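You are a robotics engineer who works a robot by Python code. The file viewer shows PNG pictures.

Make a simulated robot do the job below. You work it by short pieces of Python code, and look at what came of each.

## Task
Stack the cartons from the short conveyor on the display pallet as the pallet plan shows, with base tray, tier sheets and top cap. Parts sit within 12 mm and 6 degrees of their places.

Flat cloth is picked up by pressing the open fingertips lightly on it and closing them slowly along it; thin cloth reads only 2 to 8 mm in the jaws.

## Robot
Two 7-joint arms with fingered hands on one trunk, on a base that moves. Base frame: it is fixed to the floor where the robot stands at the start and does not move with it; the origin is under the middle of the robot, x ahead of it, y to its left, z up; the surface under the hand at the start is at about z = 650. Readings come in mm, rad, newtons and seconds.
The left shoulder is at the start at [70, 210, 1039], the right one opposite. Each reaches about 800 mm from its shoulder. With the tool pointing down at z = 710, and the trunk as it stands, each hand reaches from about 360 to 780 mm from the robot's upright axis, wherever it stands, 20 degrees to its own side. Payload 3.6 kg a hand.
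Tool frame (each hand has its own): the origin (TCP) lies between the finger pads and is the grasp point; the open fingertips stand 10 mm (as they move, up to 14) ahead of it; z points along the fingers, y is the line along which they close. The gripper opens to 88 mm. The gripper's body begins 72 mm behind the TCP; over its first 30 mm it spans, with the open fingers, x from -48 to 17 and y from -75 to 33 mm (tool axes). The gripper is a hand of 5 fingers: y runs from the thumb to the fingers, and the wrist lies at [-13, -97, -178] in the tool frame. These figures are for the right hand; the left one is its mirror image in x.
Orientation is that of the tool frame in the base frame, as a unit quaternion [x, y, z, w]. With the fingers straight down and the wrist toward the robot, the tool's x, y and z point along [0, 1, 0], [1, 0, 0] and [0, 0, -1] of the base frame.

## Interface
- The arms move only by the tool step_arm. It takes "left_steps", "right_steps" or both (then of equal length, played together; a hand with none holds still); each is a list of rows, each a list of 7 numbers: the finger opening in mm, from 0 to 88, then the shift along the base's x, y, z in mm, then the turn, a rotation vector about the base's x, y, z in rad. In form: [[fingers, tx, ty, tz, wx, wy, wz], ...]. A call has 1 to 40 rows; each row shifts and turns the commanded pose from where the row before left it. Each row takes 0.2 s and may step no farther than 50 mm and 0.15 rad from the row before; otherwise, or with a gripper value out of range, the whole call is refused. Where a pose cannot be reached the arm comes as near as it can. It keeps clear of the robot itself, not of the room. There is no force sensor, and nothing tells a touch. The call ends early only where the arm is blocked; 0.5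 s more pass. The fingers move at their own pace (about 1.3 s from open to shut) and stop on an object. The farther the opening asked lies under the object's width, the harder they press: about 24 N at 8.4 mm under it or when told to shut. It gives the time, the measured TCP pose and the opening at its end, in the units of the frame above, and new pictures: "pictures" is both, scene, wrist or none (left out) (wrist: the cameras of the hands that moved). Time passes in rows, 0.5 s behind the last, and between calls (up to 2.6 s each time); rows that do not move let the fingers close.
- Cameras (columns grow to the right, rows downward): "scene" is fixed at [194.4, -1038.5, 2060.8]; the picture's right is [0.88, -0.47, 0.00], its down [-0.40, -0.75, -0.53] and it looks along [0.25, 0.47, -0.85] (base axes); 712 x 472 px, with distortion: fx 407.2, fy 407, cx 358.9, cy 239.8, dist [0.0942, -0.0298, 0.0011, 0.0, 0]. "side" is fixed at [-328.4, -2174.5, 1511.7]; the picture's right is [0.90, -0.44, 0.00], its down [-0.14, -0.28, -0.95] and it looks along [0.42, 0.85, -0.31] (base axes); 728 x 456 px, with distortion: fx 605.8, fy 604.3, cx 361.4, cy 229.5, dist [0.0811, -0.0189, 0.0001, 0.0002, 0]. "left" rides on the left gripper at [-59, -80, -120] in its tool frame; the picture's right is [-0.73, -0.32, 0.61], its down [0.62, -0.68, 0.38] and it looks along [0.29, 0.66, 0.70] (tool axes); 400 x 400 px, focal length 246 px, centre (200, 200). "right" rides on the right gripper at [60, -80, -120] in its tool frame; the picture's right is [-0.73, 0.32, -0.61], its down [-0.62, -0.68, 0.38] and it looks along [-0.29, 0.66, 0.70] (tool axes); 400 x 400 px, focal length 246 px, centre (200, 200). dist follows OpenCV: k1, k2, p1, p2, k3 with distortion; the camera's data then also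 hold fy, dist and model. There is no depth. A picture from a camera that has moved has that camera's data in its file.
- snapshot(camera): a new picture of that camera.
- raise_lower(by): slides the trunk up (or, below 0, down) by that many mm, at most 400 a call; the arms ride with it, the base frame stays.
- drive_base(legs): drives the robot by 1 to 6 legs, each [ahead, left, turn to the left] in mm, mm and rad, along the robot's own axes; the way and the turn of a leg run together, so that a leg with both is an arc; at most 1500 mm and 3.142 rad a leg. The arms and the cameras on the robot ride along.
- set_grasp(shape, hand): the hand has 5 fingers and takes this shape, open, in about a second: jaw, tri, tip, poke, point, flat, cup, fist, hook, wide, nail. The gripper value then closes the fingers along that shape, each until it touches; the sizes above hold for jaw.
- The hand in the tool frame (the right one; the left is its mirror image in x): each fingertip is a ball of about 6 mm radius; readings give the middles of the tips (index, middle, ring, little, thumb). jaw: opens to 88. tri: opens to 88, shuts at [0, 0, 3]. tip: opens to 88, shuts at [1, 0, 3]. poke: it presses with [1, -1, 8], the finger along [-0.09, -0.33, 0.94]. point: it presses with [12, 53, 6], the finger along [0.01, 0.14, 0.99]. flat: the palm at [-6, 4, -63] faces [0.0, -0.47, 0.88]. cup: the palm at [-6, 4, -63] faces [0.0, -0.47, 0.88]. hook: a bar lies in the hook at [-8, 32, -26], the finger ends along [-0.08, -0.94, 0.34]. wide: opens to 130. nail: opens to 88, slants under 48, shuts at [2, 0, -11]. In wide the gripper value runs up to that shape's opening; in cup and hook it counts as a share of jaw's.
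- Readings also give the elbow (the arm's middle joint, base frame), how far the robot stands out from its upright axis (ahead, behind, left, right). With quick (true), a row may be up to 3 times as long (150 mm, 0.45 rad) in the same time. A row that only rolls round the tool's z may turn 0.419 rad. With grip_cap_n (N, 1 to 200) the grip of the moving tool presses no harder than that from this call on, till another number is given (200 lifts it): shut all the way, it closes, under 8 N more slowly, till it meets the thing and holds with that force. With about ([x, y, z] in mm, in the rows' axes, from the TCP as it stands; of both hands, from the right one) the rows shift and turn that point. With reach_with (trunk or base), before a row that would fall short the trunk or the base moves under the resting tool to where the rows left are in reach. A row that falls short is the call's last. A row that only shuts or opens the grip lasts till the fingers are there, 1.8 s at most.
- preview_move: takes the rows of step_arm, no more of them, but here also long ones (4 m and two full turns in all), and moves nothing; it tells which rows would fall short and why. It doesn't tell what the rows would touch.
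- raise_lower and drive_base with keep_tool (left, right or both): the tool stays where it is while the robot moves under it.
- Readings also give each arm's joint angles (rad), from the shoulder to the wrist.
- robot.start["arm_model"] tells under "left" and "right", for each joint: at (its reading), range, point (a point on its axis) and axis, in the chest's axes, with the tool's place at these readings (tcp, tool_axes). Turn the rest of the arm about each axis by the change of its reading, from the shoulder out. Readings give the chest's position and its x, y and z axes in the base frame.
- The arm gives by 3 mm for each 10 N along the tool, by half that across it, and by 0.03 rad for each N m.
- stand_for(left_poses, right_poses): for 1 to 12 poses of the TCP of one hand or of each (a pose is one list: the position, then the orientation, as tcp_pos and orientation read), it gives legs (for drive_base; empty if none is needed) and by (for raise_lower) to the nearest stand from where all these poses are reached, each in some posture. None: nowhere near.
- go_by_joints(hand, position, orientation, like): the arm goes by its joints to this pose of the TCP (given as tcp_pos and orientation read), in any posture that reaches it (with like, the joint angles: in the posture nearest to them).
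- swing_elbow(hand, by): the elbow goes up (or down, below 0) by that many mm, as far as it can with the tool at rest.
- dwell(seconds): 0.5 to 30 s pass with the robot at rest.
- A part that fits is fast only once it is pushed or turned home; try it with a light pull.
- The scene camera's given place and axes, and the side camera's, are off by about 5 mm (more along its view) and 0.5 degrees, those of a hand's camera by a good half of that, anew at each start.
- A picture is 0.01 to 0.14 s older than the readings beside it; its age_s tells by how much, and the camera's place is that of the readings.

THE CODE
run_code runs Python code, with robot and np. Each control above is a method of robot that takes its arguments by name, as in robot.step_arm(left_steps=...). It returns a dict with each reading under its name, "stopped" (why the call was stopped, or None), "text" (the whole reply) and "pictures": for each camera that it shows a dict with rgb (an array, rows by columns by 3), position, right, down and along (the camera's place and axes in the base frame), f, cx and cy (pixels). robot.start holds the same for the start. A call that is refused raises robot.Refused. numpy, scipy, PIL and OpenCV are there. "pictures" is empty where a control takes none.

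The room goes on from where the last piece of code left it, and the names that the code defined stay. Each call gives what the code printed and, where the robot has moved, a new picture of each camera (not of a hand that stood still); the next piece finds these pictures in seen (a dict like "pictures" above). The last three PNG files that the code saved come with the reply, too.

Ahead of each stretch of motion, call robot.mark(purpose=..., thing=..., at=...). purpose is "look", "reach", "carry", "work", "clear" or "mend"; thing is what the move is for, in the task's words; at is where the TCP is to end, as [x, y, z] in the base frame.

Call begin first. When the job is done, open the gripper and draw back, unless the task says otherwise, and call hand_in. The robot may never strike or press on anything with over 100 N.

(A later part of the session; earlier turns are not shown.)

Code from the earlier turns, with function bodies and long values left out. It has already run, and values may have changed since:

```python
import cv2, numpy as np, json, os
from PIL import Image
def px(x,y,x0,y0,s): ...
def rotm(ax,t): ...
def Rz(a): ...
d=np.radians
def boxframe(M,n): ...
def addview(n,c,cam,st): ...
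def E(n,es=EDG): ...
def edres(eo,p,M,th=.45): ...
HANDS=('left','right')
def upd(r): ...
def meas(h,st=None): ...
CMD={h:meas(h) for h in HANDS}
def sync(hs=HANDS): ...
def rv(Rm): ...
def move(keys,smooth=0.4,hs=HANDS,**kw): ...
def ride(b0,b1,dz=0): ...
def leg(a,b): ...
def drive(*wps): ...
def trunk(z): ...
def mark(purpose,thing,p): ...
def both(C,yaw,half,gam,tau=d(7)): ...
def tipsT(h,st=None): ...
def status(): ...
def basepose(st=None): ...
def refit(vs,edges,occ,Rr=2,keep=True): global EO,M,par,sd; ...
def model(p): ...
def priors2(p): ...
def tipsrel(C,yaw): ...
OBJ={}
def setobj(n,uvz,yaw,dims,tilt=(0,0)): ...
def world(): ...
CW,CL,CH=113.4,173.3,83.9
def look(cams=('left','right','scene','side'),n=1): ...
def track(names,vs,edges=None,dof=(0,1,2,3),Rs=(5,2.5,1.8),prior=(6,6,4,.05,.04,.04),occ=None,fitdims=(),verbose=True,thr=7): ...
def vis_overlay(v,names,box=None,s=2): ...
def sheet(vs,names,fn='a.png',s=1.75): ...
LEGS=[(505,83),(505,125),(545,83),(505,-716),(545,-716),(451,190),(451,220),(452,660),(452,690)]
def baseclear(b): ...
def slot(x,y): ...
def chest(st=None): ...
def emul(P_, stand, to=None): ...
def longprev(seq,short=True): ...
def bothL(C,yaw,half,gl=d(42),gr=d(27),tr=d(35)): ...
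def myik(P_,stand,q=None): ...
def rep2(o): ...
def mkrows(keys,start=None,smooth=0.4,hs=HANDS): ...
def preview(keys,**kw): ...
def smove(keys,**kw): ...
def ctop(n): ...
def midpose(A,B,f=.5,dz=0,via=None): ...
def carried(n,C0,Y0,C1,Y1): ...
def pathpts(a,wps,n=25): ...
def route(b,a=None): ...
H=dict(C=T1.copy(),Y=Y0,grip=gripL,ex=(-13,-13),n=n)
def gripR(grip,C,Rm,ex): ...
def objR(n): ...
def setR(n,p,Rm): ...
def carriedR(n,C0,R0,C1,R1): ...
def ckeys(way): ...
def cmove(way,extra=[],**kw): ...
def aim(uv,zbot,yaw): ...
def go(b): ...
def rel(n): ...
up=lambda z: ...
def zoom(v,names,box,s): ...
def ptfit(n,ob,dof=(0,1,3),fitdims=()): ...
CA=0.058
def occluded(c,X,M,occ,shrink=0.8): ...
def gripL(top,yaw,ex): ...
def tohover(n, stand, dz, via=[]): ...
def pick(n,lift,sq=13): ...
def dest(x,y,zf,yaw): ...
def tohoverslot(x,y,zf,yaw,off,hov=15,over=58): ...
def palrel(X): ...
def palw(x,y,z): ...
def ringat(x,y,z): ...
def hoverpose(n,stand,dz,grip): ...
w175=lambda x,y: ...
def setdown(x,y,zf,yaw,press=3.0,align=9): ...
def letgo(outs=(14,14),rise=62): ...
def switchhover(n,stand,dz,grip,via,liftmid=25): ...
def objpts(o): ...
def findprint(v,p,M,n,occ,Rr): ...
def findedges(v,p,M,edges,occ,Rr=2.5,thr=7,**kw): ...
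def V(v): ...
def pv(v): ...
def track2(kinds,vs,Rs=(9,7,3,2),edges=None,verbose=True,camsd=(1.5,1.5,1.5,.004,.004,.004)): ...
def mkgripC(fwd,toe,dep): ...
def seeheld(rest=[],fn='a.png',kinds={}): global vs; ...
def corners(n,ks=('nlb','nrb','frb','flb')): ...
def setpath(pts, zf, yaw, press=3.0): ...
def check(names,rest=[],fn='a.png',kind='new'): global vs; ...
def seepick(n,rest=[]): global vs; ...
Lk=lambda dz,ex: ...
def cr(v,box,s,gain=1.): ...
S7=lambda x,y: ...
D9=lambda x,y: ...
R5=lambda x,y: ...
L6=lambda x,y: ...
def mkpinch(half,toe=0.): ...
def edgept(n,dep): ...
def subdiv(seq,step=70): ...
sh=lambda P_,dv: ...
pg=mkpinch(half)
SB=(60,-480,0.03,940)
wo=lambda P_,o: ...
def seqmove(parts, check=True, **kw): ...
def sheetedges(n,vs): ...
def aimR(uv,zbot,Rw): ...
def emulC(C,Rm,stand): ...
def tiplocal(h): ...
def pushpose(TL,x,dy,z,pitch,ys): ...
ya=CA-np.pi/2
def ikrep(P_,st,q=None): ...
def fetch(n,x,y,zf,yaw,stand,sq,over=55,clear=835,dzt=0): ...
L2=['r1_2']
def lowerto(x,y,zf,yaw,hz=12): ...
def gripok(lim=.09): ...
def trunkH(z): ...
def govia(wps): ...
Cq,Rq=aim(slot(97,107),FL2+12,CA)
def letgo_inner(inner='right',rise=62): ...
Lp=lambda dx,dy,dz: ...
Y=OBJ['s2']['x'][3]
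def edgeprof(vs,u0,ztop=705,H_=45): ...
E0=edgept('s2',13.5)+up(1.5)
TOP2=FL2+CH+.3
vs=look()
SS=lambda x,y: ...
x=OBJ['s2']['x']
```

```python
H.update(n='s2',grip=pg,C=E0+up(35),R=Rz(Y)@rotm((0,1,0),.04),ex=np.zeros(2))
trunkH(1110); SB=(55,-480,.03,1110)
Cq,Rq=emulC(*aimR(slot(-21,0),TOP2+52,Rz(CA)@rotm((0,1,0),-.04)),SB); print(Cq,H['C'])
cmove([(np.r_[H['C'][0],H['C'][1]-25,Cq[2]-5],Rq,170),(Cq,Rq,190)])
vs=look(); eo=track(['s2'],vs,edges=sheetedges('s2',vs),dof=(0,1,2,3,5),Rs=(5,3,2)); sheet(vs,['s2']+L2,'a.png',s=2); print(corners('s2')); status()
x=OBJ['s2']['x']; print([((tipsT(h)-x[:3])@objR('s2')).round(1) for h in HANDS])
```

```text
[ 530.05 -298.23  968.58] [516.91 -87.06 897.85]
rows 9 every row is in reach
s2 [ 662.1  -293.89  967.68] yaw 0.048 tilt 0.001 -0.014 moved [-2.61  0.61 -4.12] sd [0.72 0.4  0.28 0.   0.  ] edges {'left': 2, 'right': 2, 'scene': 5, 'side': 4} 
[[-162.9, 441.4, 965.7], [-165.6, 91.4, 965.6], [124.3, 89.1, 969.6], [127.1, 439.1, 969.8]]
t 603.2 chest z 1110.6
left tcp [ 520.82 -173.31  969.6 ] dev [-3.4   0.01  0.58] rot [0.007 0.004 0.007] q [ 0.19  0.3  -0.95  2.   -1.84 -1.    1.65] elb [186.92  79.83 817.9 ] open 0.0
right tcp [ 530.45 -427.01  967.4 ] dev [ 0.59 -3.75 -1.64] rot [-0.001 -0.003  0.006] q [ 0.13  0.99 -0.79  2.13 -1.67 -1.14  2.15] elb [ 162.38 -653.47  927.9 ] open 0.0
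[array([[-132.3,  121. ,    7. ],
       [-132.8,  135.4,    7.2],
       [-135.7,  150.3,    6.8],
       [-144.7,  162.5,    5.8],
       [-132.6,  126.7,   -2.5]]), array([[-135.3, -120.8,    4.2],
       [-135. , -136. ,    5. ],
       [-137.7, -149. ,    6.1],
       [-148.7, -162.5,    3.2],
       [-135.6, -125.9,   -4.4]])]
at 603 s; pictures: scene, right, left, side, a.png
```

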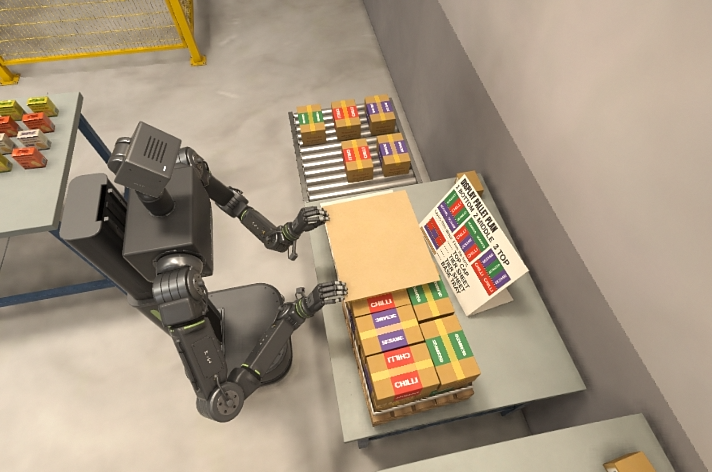

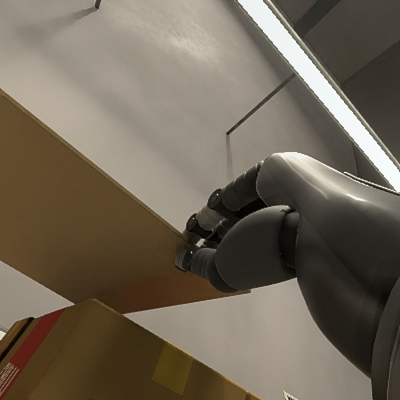

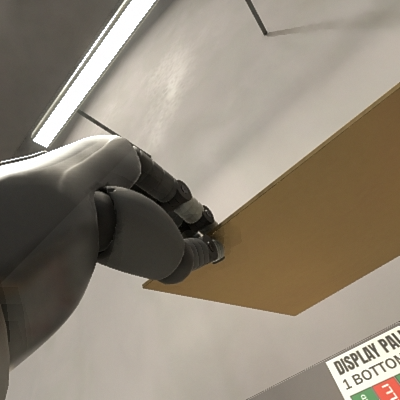

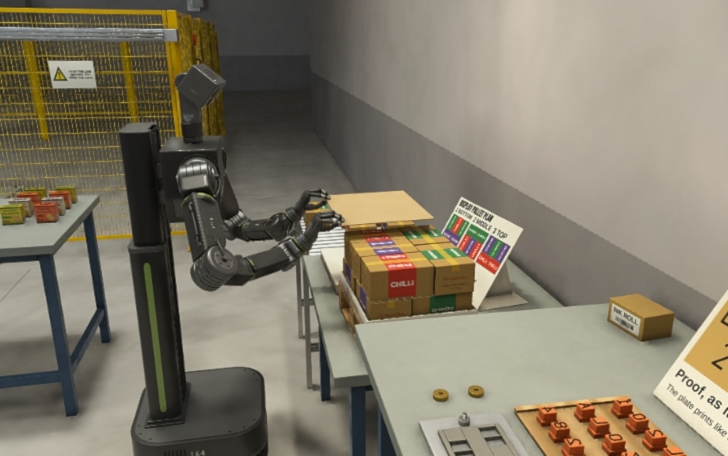

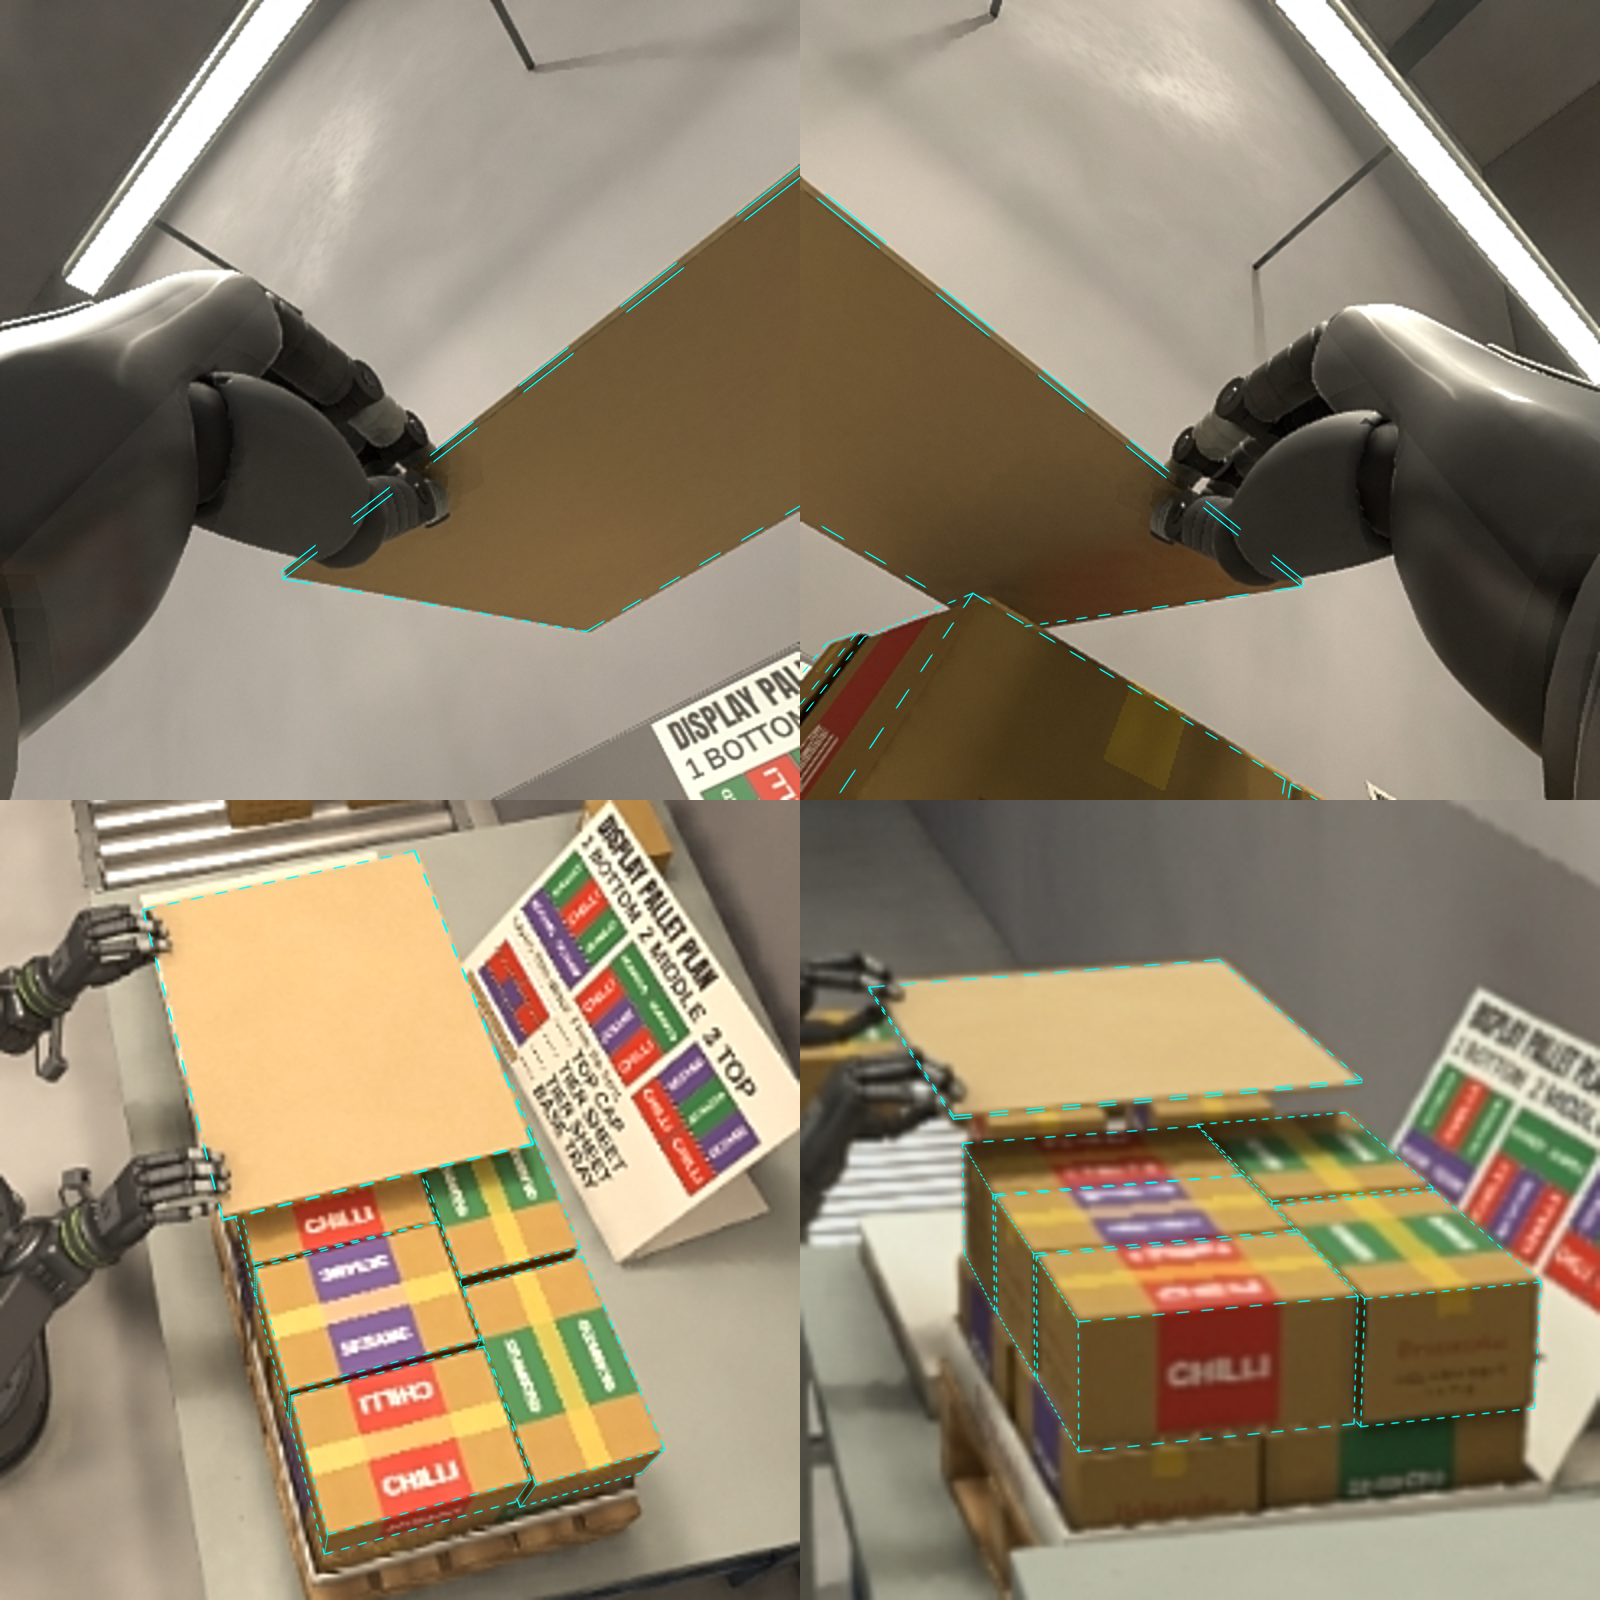

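```python
go(SB)
vs=look(); eo=track(['s2'],vs,edges=sheetedges('s2',vs),dof=(0,1,2,3,5),Rs=(5,3,2)); sheet(vs,['s2']+L2,'a.png',s=2); print(rel('s2'),corners('s2')); status()
x=OBJ['s2']['x']; tl=[((tipsT(h)-x[:3])@objR('s2')).round(1) for h in HANDS]; print(tl)
print([corners(k,('nrb','nlb','frb','flb')) for k in L2[:3]])
```

```text
route [[55.0, -480.0, 0.03]] t 603.2
base [  53.589 -488.498    0.025] t 605.6
s2 [ 672.7  -565.08  966.31] yaw 0.062 tilt 0.001 -0.013 moved [ 2.16  0.66 -1.36] sd [0.55 0.33 0.29 0.   0.  ] edges {'left': 2, 'right': 1, 'scene': 6, 'side': 5} 
(array([-23.91,  -6.09]), 0.3) [[-169.9, 168.0, 964.6], [-167.9, -181.9, 964.4], [122.1, -180.2, 968.0], [120.0, 169.8, 968.3]]
t 605.6 chest z 1110.1
left tcp [ 527.77 -448.8   969.9 ] dev [-1.95 -0.18  0.88] rot [0.009 0.004 0.002] q [ 0.19  0.3  -0.95  2.   -1.84 -1.    1.65] elb [ 187.5  -205.72  818.3 ] open 0.0
right tcp [ 541.87 -702.47  967.6 ] dev [ 0.32 -4.13 -1.44] rot [-0.001 -0.003  0.003] q [ 0.13  0.99 -0.79  2.13 -1.67 -1.14  2.15] elb [ 177.87 -937.33  926.6 ] open 0.0
[array([[-134.4,  118.8,    8.5],
       [-135. ,  133.2,    8.7],
       [-138. ,  148. ,    8.3],
       [-147. ,  160.3,    7.3],
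       [-134.7,  124.5,   -1. ]]), array([[-136.5, -123.2,    5.6],
       [-136.1, -138.3,    6.5],
       [-138.7, -151.4,    7.6],
       [-149.6, -165. ,    4.7],
       [-136.7, -128.3,   -3. ]])]
[[[-144.0, -59.5, 835.6], [29.3, -61.2, 835.6], [-145.1, -172.9, 835.6], [28.2, -174.6, 835.6]], [[-144.5, 58.7, 835.6], [28.8, 58.6, 835.6], [-144.5, -54.7, 835.6], [28.8, -54.8, 835.6]], [[-142.7, 175.8, 835.6], [30.5, 172.0, 835.6], [-145.2, 62.4, 835.6], [28.0, 58.6, 835.6]]]
at 606 s; pictures: scene, right, left, side, a.png
```

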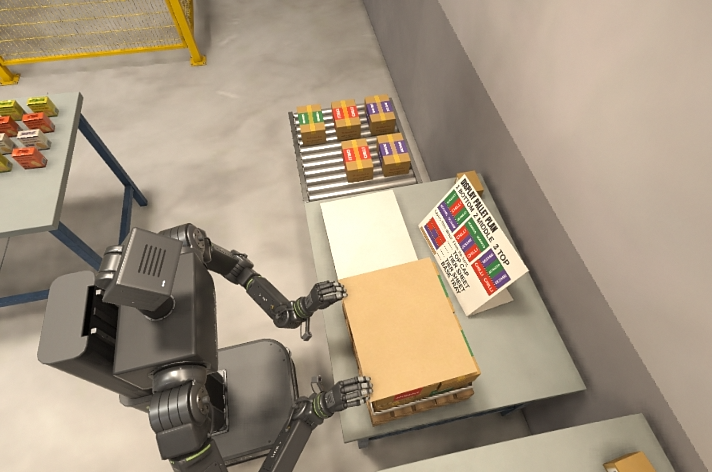

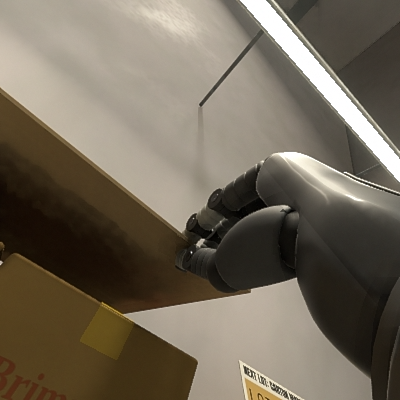

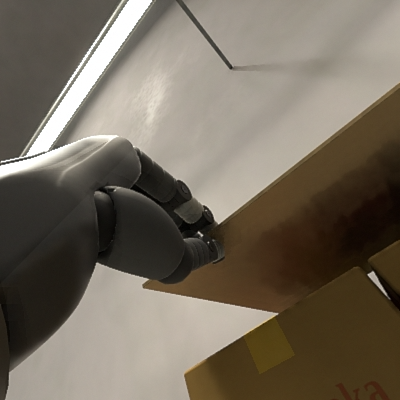

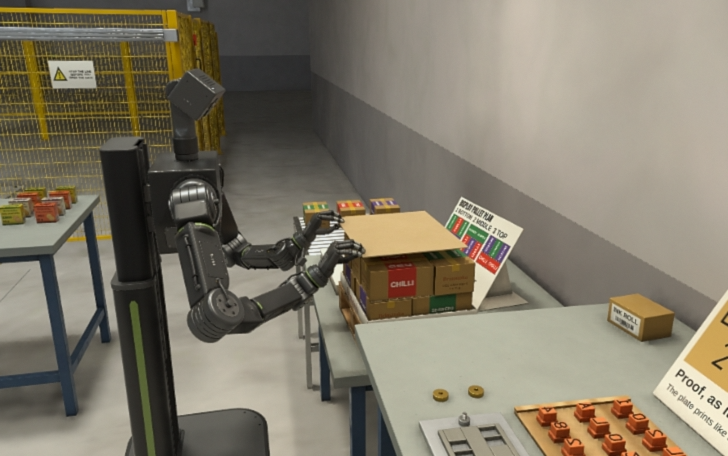

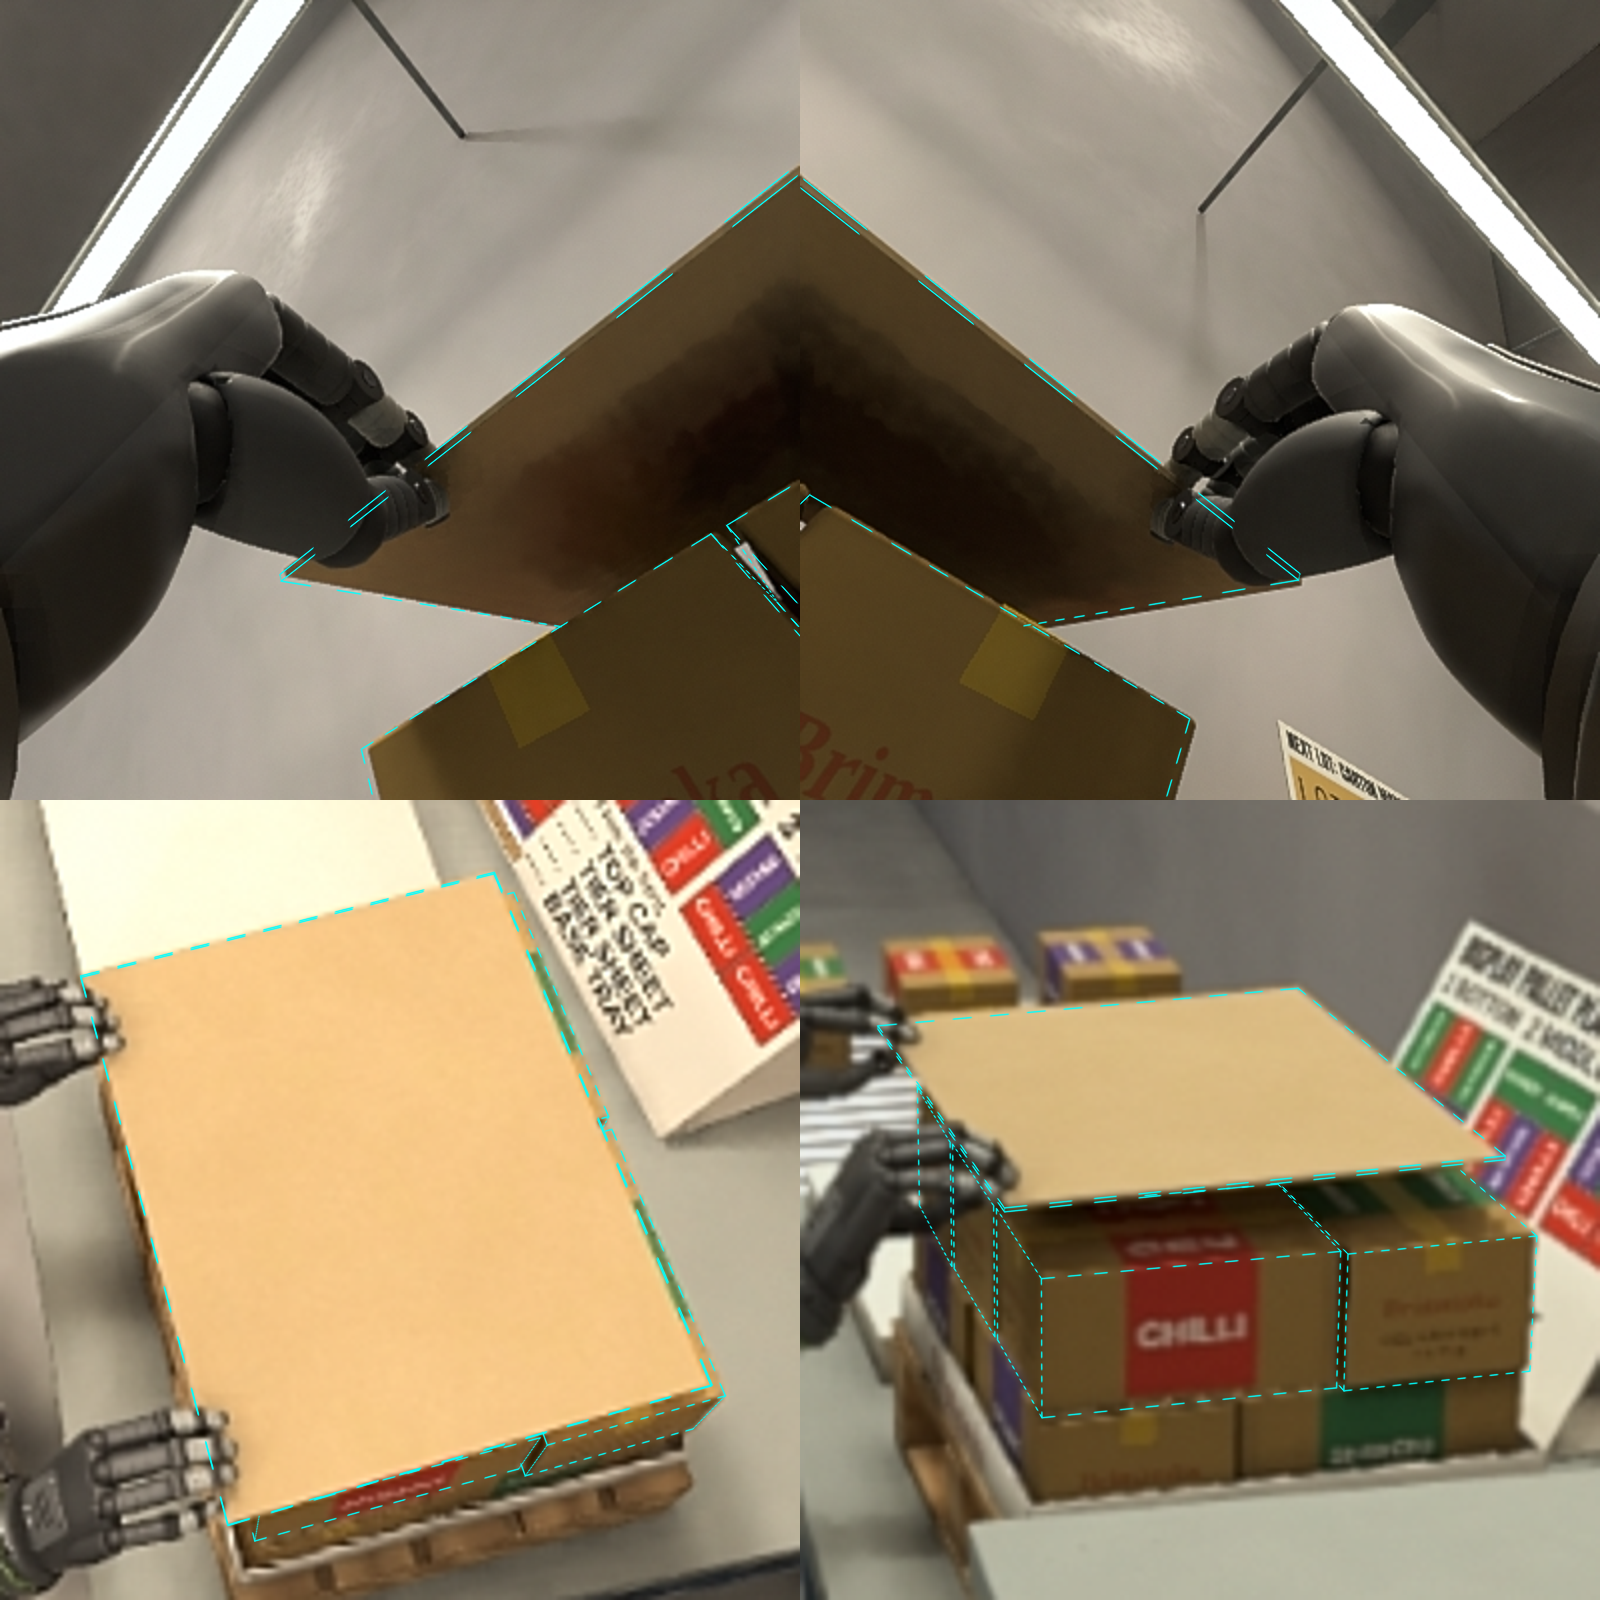

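```python
TOP2=920.2; OVH=20
Cq,Rq=aimR(slot(-OVH,-1),TOP2+.3,Rz(CA)@rotm((0,1,0),.004))
keys,C_,R_,_=ckeys([(Cq+up(10),Rq,80),(Cq,Rq,30)])
seqmove([keys]); carriedR('s2',H['C'],H['R'],C_,R_); H.update(C=C_,R=R_,n=None)
mark('clear','tier sheet',CMD['right'][0]); seqmove([24])
OBJ['s2']['x'][[2,4,5]]=TOP2,0,0
status(); print([ (h,palrel(tipsT(h)).round(1).tolist()) for h in HANDS])
vs=look(); eo=track(['s2'],vs,edges=sheetedges('s2',vs),dof=(0,1,2,3),Rs=(5,3,2)); sheet(vs,['s2']+L2,'a.png',s=2); print(rel('s2'))
```

```text
rows 6
rows 1
t 609.7 chest z 1109.7
left tcp [ 533.08 -439.79  925.9 ] dev [-0.06  2.13  0.53] rot [ 0.004  0.005 -0.   ] q [ 0.18  0.34 -0.97  1.89 -1.9  -1.07  1.8 ] elb [ 181.95 -191.81  820.6 ] open 22.8
right tcp [ 546.75 -693.37  924.  ] dev [ 2.78 -1.69 -1.63] rot [ 0.002 -0.001  0.005] q [ 0.13  0.91 -0.84  2.01 -1.75 -1.16  2.21] elb [ 180.3  -922.59  907.4 ] open 23.5
[('left', [[-153.2, 122.1, 943.7], [-153.3, 136.0, 944.3], [-155.2, 149.7, 944.2], [-165.0, 162.3, 946.3], [-153.1, 126.4, 907.0]]), ('right', [[-153.0, -122.0, 942.7], [-153.6, -136.3, 942.2], [-156.8, -149.8, 943.8], [-167.4, -163.0, 944.6], [-155.1, -126.7, 904.7]])]
s2 [ 676.83 -557.28  921.97] yaw 0.057 tilt 0.000 0.000 moved [1.24 1.68 1.77] sd [0.42 0.48 0.3  0.  ] edges {'left': 1, 'right': 1, 'scene': 6, 'side': 4} 
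(array([-19.34,   1.47]), 0.1)
at 610 s; pictures: scene, right, left, side, a.png
```

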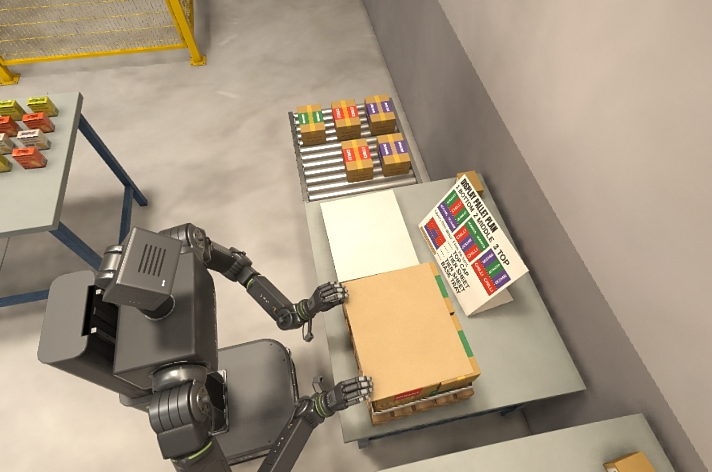

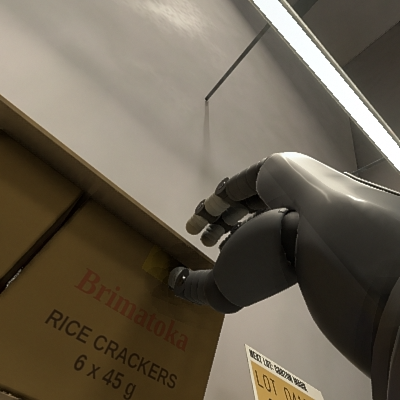

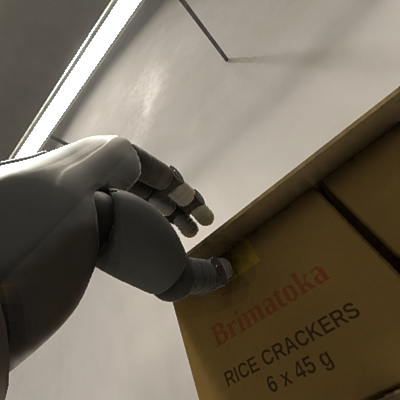

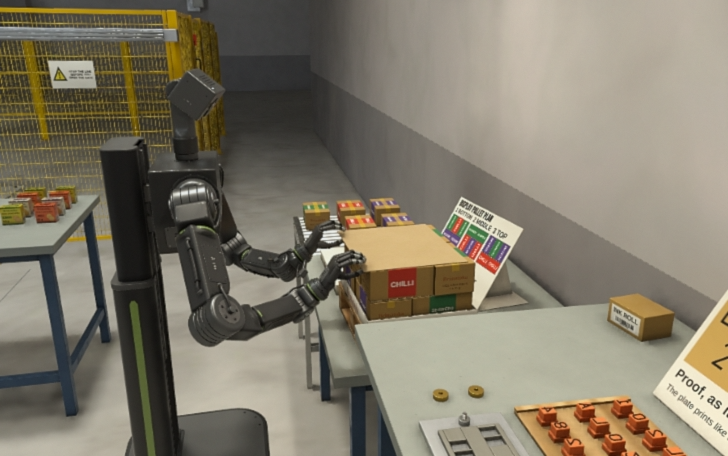

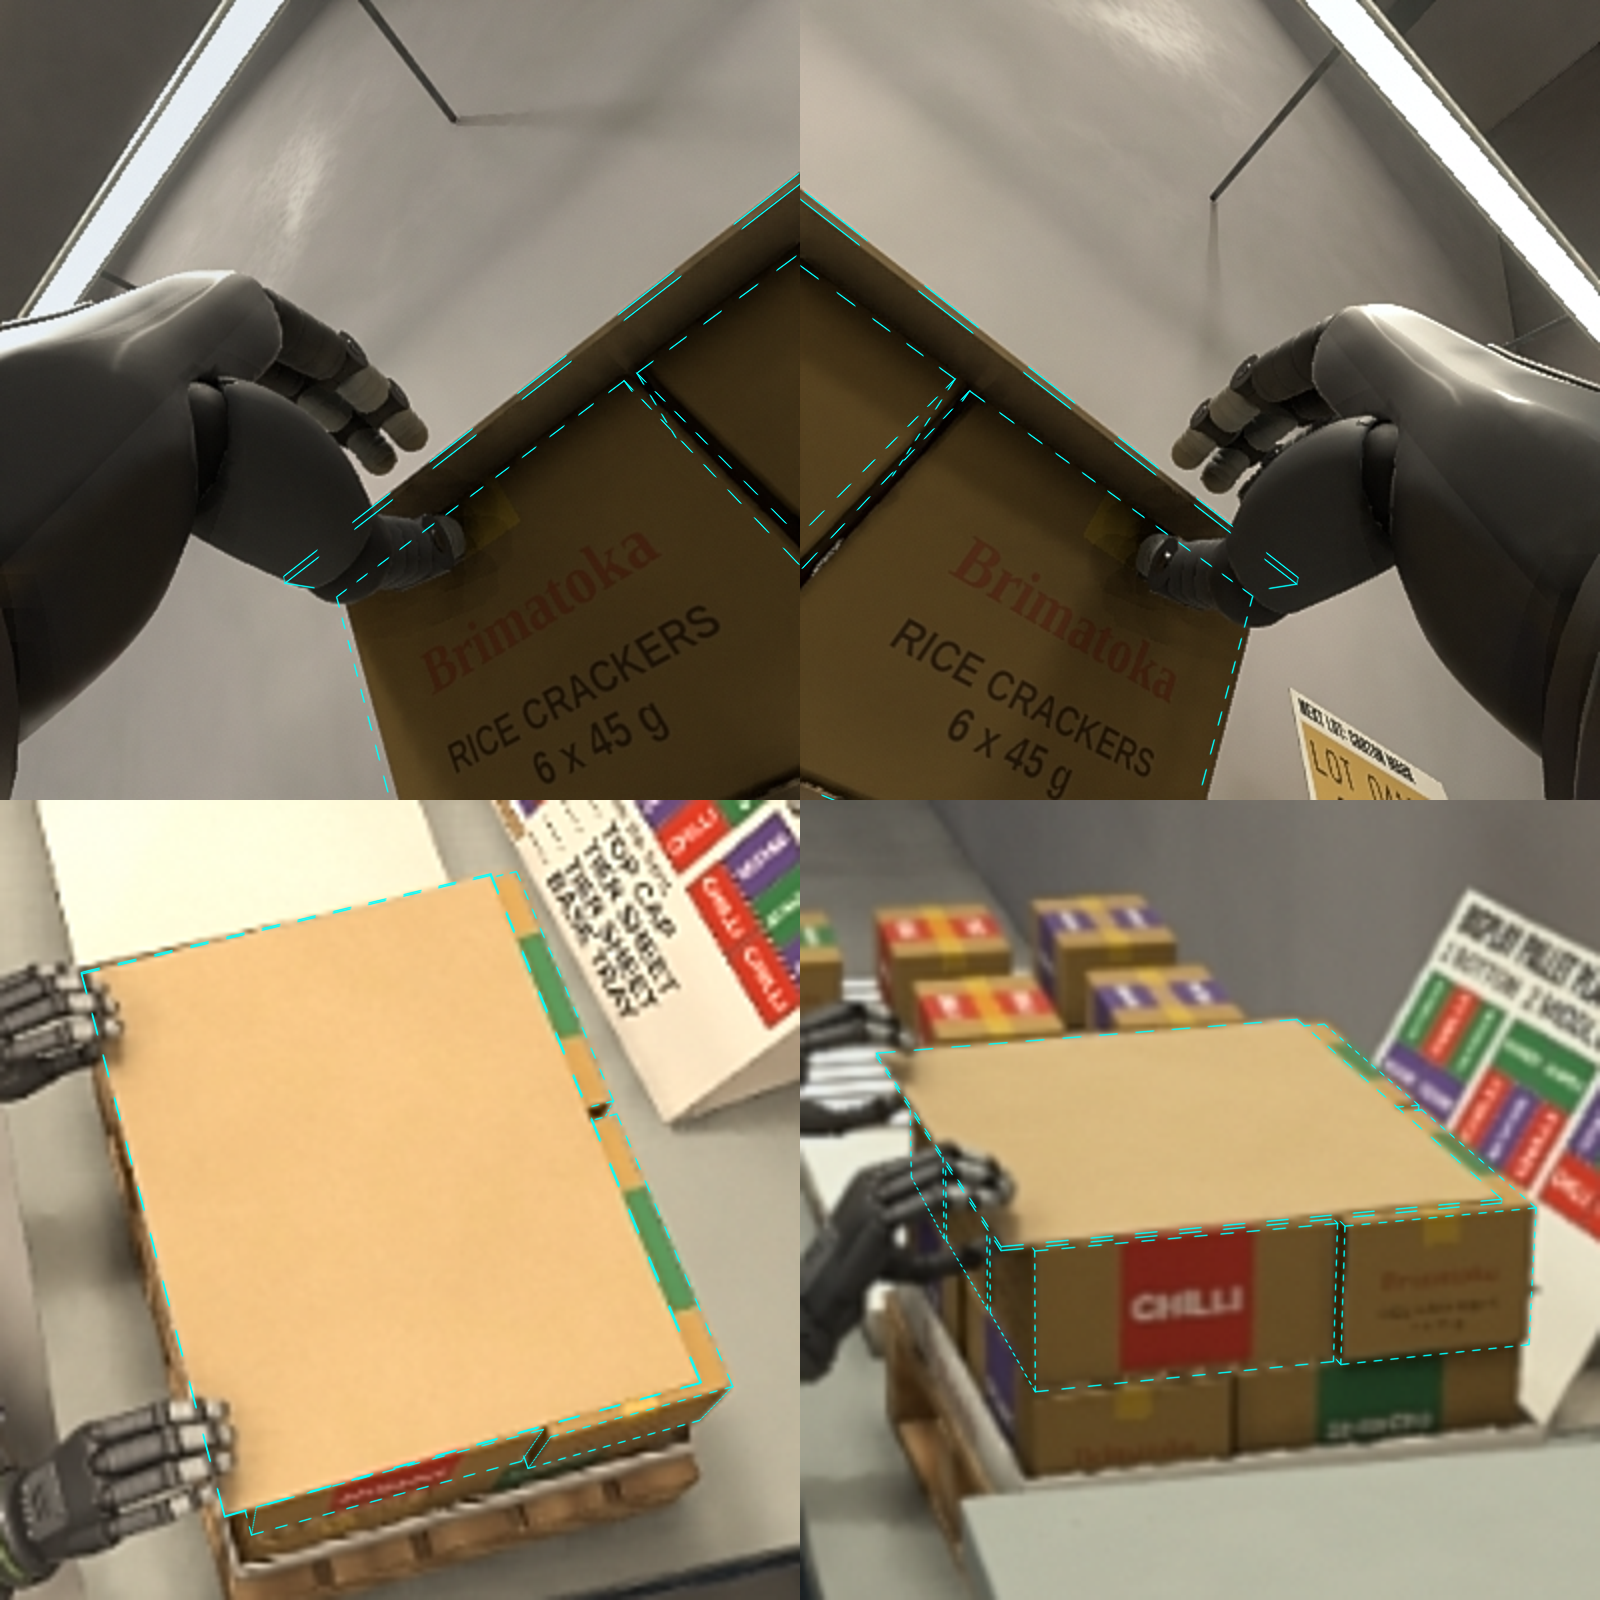

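```python
sync(); TL={h:tiplocal(h) for h in HANDS}; ys={h:palrel(tipsT(h)[:2].mean(0))[0,1] for h in HANDS}
zs=924.6; fin=pushpose(TL,-150.8,-1,zs,-.27,ys)
mark('work','tier sheet',fin['right'][0])
smove([(pushpose(TL,-174,0,zs+15,-.14,ys),90),(pushpose(TL,-178,0,zs,-.27,ys),70),(pushpose(TL,-169,0,zs,-.27,ys),45),(fin,35)])
status(); print([ (h,palrel(tipsT(h)).round(1).tolist()) for h in HANDS])
OBJ['s2']['x'][:3]=*slot(0,0),921.5
vs=look(); eo=track(['s2'],vs,edges=sheetedges('s2',vs),dof=(0,1,3),Rs=(5,3,2)); sheet(vs,['s2']+L2,'a.png',s=2); print(rel('s2'))
```

```text
rows 10 every row is in reach
t 612.0 chest z 1109.7
left tcp [ 530.44 -441.79  909.1 ] dev [-0.62 -0.78  1.18] rot [ 0.007 -0.     0.002] q [ 0.08  0.28 -0.9   2.02 -1.6  -0.95  1.49] elb [ 156.9  -213.26  813.2 ] open 22.8
right tcp [ 541.9 -695.7  907.4] dev [-2.62 -1.14 -0.37] rot [-0.002 -0.004 -0.002] q [ 0.07  1.   -0.8   2.17 -1.43 -1.03  2.01] elb [ 164.97 -937.71  926.9 ] open 23.3
[('left', [[-150.4, 119.8, 926.0], [-151.6, 134.2, 926.2], [-153.6, 147.8, 926.6], [-162.8, 160.2, 931.3], [-160.9, 124.6, 890.0]]), ('right', [[-153.2, -123.9, 924.4], [-153.9, -138.3, 924.1], [-156.4, -151.8, 926.5], [-166.4, -165.0, 930.0], [-165.2, -128.8, 888.3]])]
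s2 [ 693.45 -557.6   921.5 ] yaw 0.049 tilt 0.000 0.000 moved [-2.05 -0.8   0.  ] sd [0.39 0.76 0.01] edges {'left': 1, 'right': 1, 'scene': 6, 'side': 5} 
(array([-2.77,  0.22]), -0.4)
at 612 s; pictures: scene, right, left, side, a.png
```

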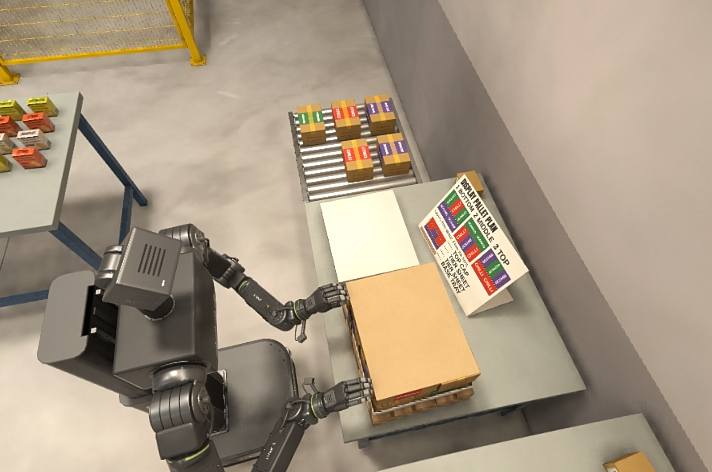

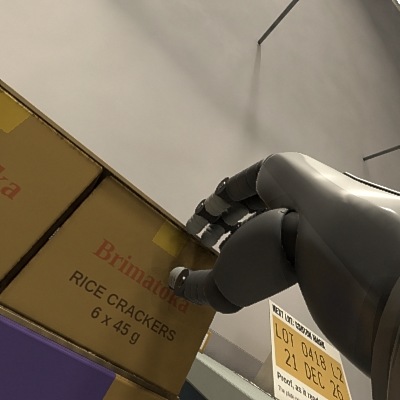

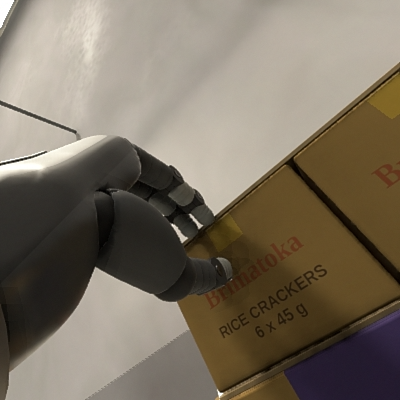

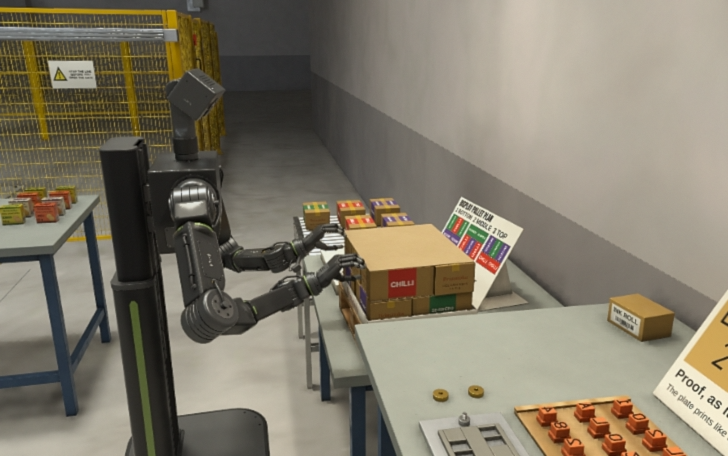

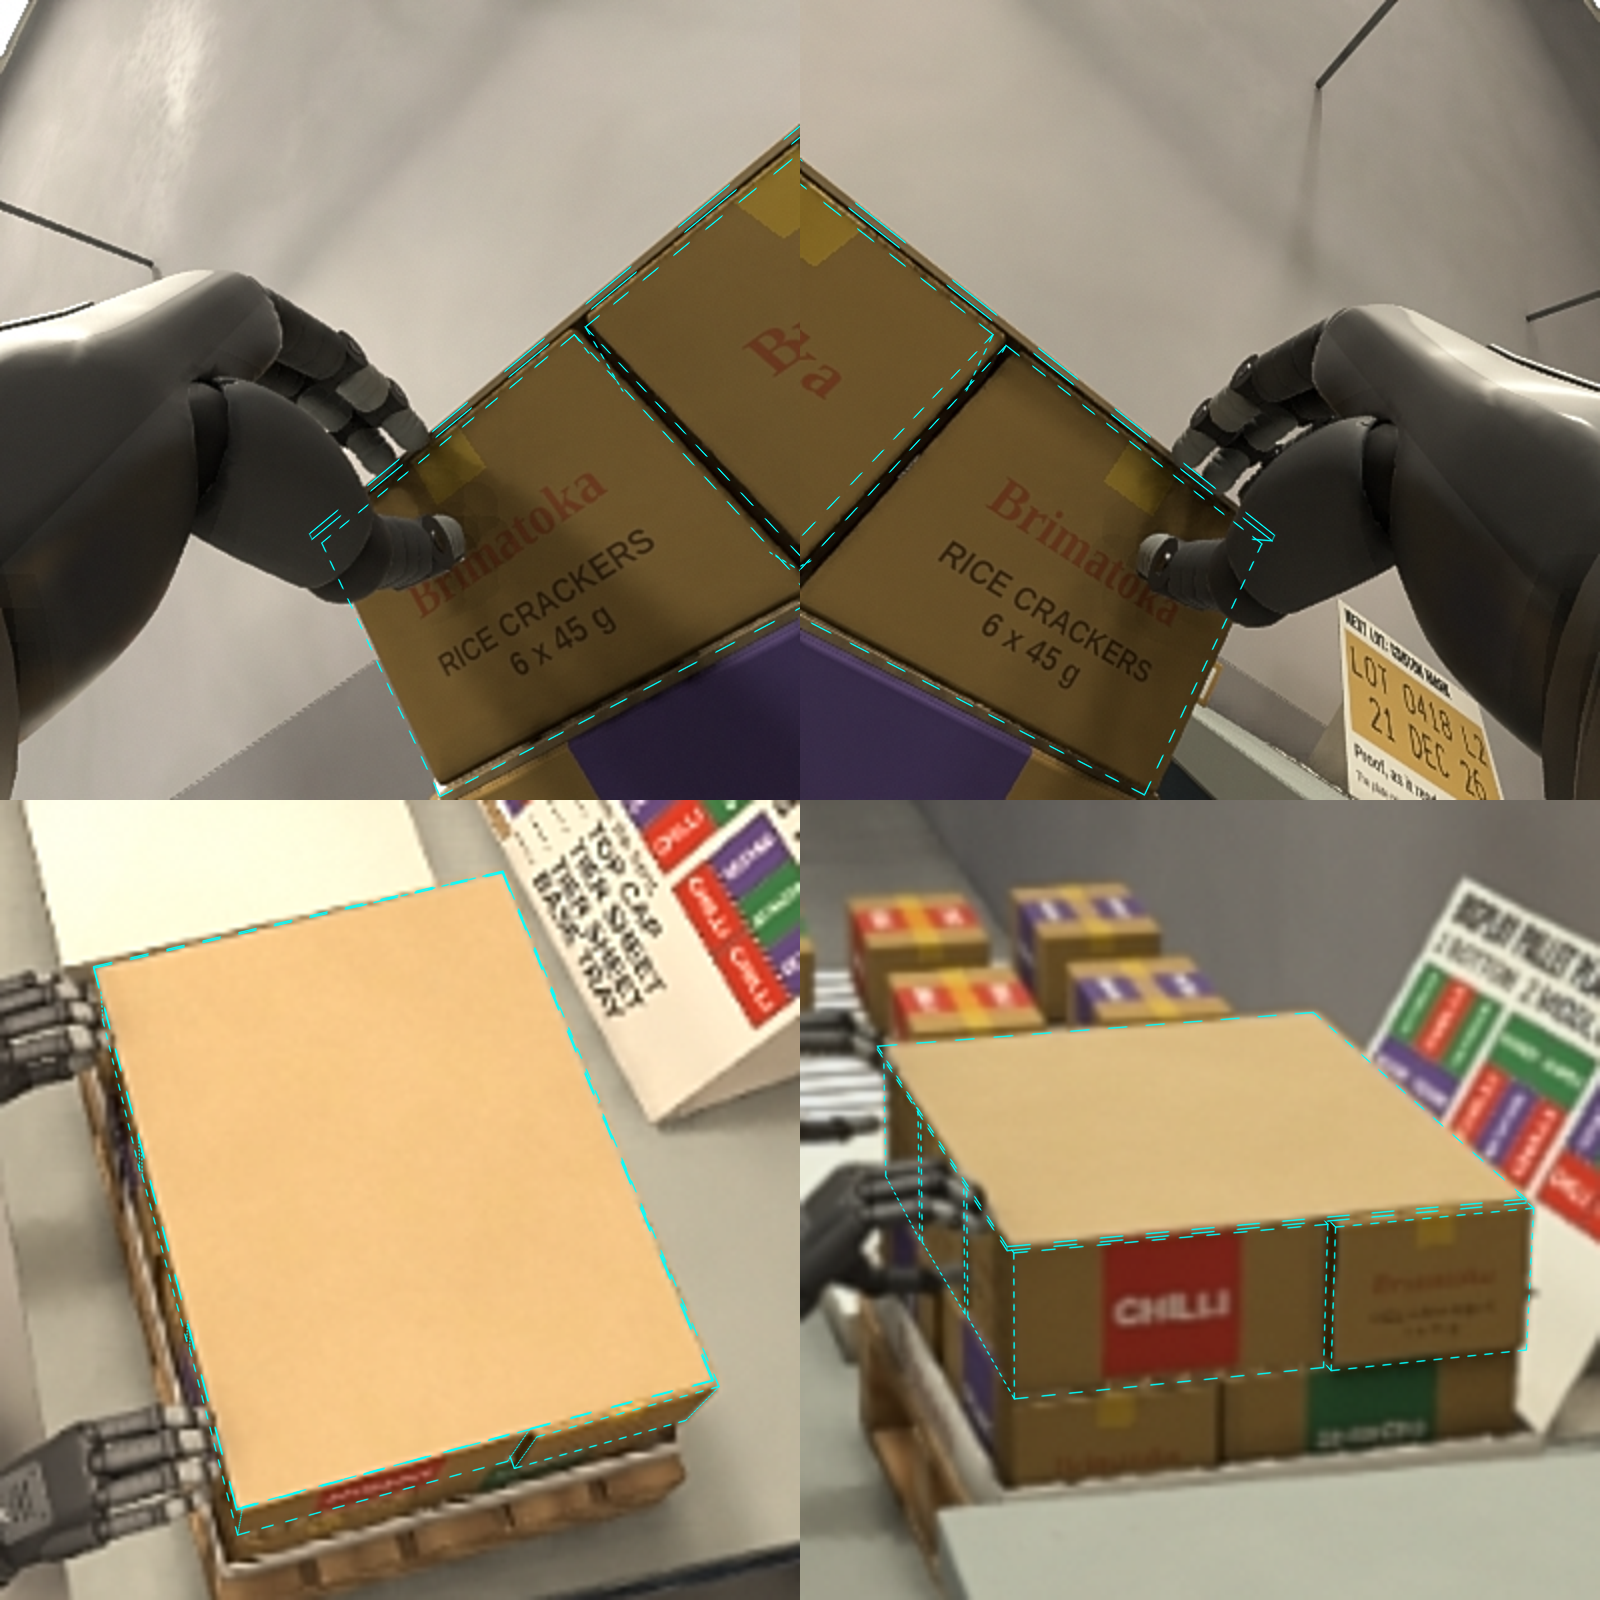

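```python
FL3=923.8
for k in L2: OBJ[k]['x'][2]=837.2
OBJ['s1']['x'][2]=834.7
for cz in (1110,1140,1170):
    for n,st in (('p1_1',(180,250,0)),('p1_1',(180,290,0)),('p2_1',(180,510,0)),('g2_1',(40,500,0))):
        print(cz,n,st,baseclear(st).round(),ikrep(gripL(ctop(n),0,0),(*st,cz)),'|',ikrep(gripL(ctop(n)+up(160),0,18),(*st,cz)))
for cz in (1300,1335):
    for y,st in ((-118,(290,-390,d(-35))),(0,(290,-275,d(-37))),(118,(285,-180,d(-40)))):
        T=np.r_[slot(58.7,y),FL3+CH]; print(cz,'L',y,baseclear(st).round(),ikrep(gripL(T,ya,0),(*st,cz)),'|',ikrep(gripL(T+up(62),ya,15),(*st,cz)))
print(LEGS)
```

```text
1110 p1_1 (180, 250, 0) 31.0 l e0 m0.89(j2) ez-169 r e0 m0.50(j6) ez-116 | l e0 m0.65(j6) ez-93 r e0 m0.37(j6) ez0
1110 p1_1 (180, 290, 0) 31.0 l e0 m0.81(j2) ez-174 r e0 m0.50(j6) ez-117 | l e0 m0.63(j6) ez-101 r e0 m0.37(j6) ez-2
1110 p2_1 (180, 510, 0) 33.0 l e0 m0.89(j6) ez-168 r e0 m0.50(j6) ez-116 | l e0 m0.66(j6) ez-93 r e0 m0.36(j6) ez0
1110 g2_1 (40, 500, 0) 173.0 l e0 m0.56(j4) ez-223 r e0 m0.35(j6) ez-94 | l e0 m0.27(j4) ez-112 r e0 m0.34(j6) ez52
1140 p1_1 (180, 250, 0) 31.0 l e0 m0.84(j2) ez-179 r e0 m0.53(j2) ez-131 | l e0 m0.69(j6) ez-110 r e0 m0.38(j6) ez-22
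1140 p1_1 (180, 290, 0) 31.0 l e0 m0.77(j2) ez-181 r e0 m0.55(j6) ez-133 | l e0 m0.67(j6) ez-118 r e0 m0.39(j6) ez-24
1140 p2_1 (180, 510, 0) 33.0 l e0 m0.84(j2) ez-179 r e0 m0.52(j2) ez-131 | l e0 m0.69(j6) ez-109 r e0 m0.38(j6) ez-22
1140 g2_1 (40, 500, 0) 173.0 l e0 m0.64(j4) ez-233 r e0 m0.36(j6) ez-124 | l e0 m0.30(j4) ez-134 r e0 m0.34(j6) ez27
1170 p1_1 (180, 250, 0) 31.0 l e0 m0.76(j2) ez-191 r e0 m0.16(j4) ez-129 | l e0 m0.73(j6) ez-125 r e0 m0.40(j6) ez-45
1170 p1_1 (180, 290, 0) 31.0 l e0 m0.70(j2) ez-189 r e0 m0.41(j4) ez-142 | l e0 m0.71(j6) ez-133 r e0 m0.41(j6) ez-46
1170 p2_1 (180, 510, 0) 33.0 l e0 m0.76(j2) ez-191 r e1 m0.16(j4) ez-129 | l e0 m0.74(j6) ez-125 r e0 m0.40(j6) ez-45
1170 g2_1 (40, 500, 0) 173.0 l e0 m0.73(j4) ez-240 r e0 m0.38(j6) ez-153 | l e0 m0.34(j4) ez-155 r e0 m0.34(j6) ez-0
1300 L -118 123.0 l e0 m0.26(j6) ez-103 r e0 m0.26(j6) ez90 | l e0 m0.21(j6) ez-65 r e0 m0.29(j6) ez150
1300 L 0 175.0 l e0 m0.29(j6) ez-105 r e0 m0.26(j6) ez90 | l e0 m0.24(j6) ez-68 r e0 m0.29(j6) ez150
1300 L 118 103.0 l e0 m0.32(j6) ez-104 r e0 m0.25(j6) ez87 | l e0 m0.26(j6) ez-68 r e0 m0.28(j6) ez148
1335 L -118 123.0 l e0 m0.26(j6) ez-121 r e0 m0.25(j6) ez56 | l e0 m0.22(j6) ez-84 r e0 m0.28(j3) ez120
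1335 L 0 175.0 l e0 m0.30(j6) ez-123 r e0 m0.25(j6) ez56 | l e0 m0.25(j6) ez-87 r e0 m0.28(j6) ez120
1335 L 118 103.0 l e0 m0.32(j6) ez-123 r e0 m0.23(j6) ez52 | l e0 m0.28(j6) ez-87 r e0 m0.27(j6) ez117
[(505, 83), (505, 125), (545, 83), (505, -716), (545, -716), (451, 190), (451, 220), (452, 660), (452, 690)]
at 612 s; pictures: none, as the robot has not moved
```

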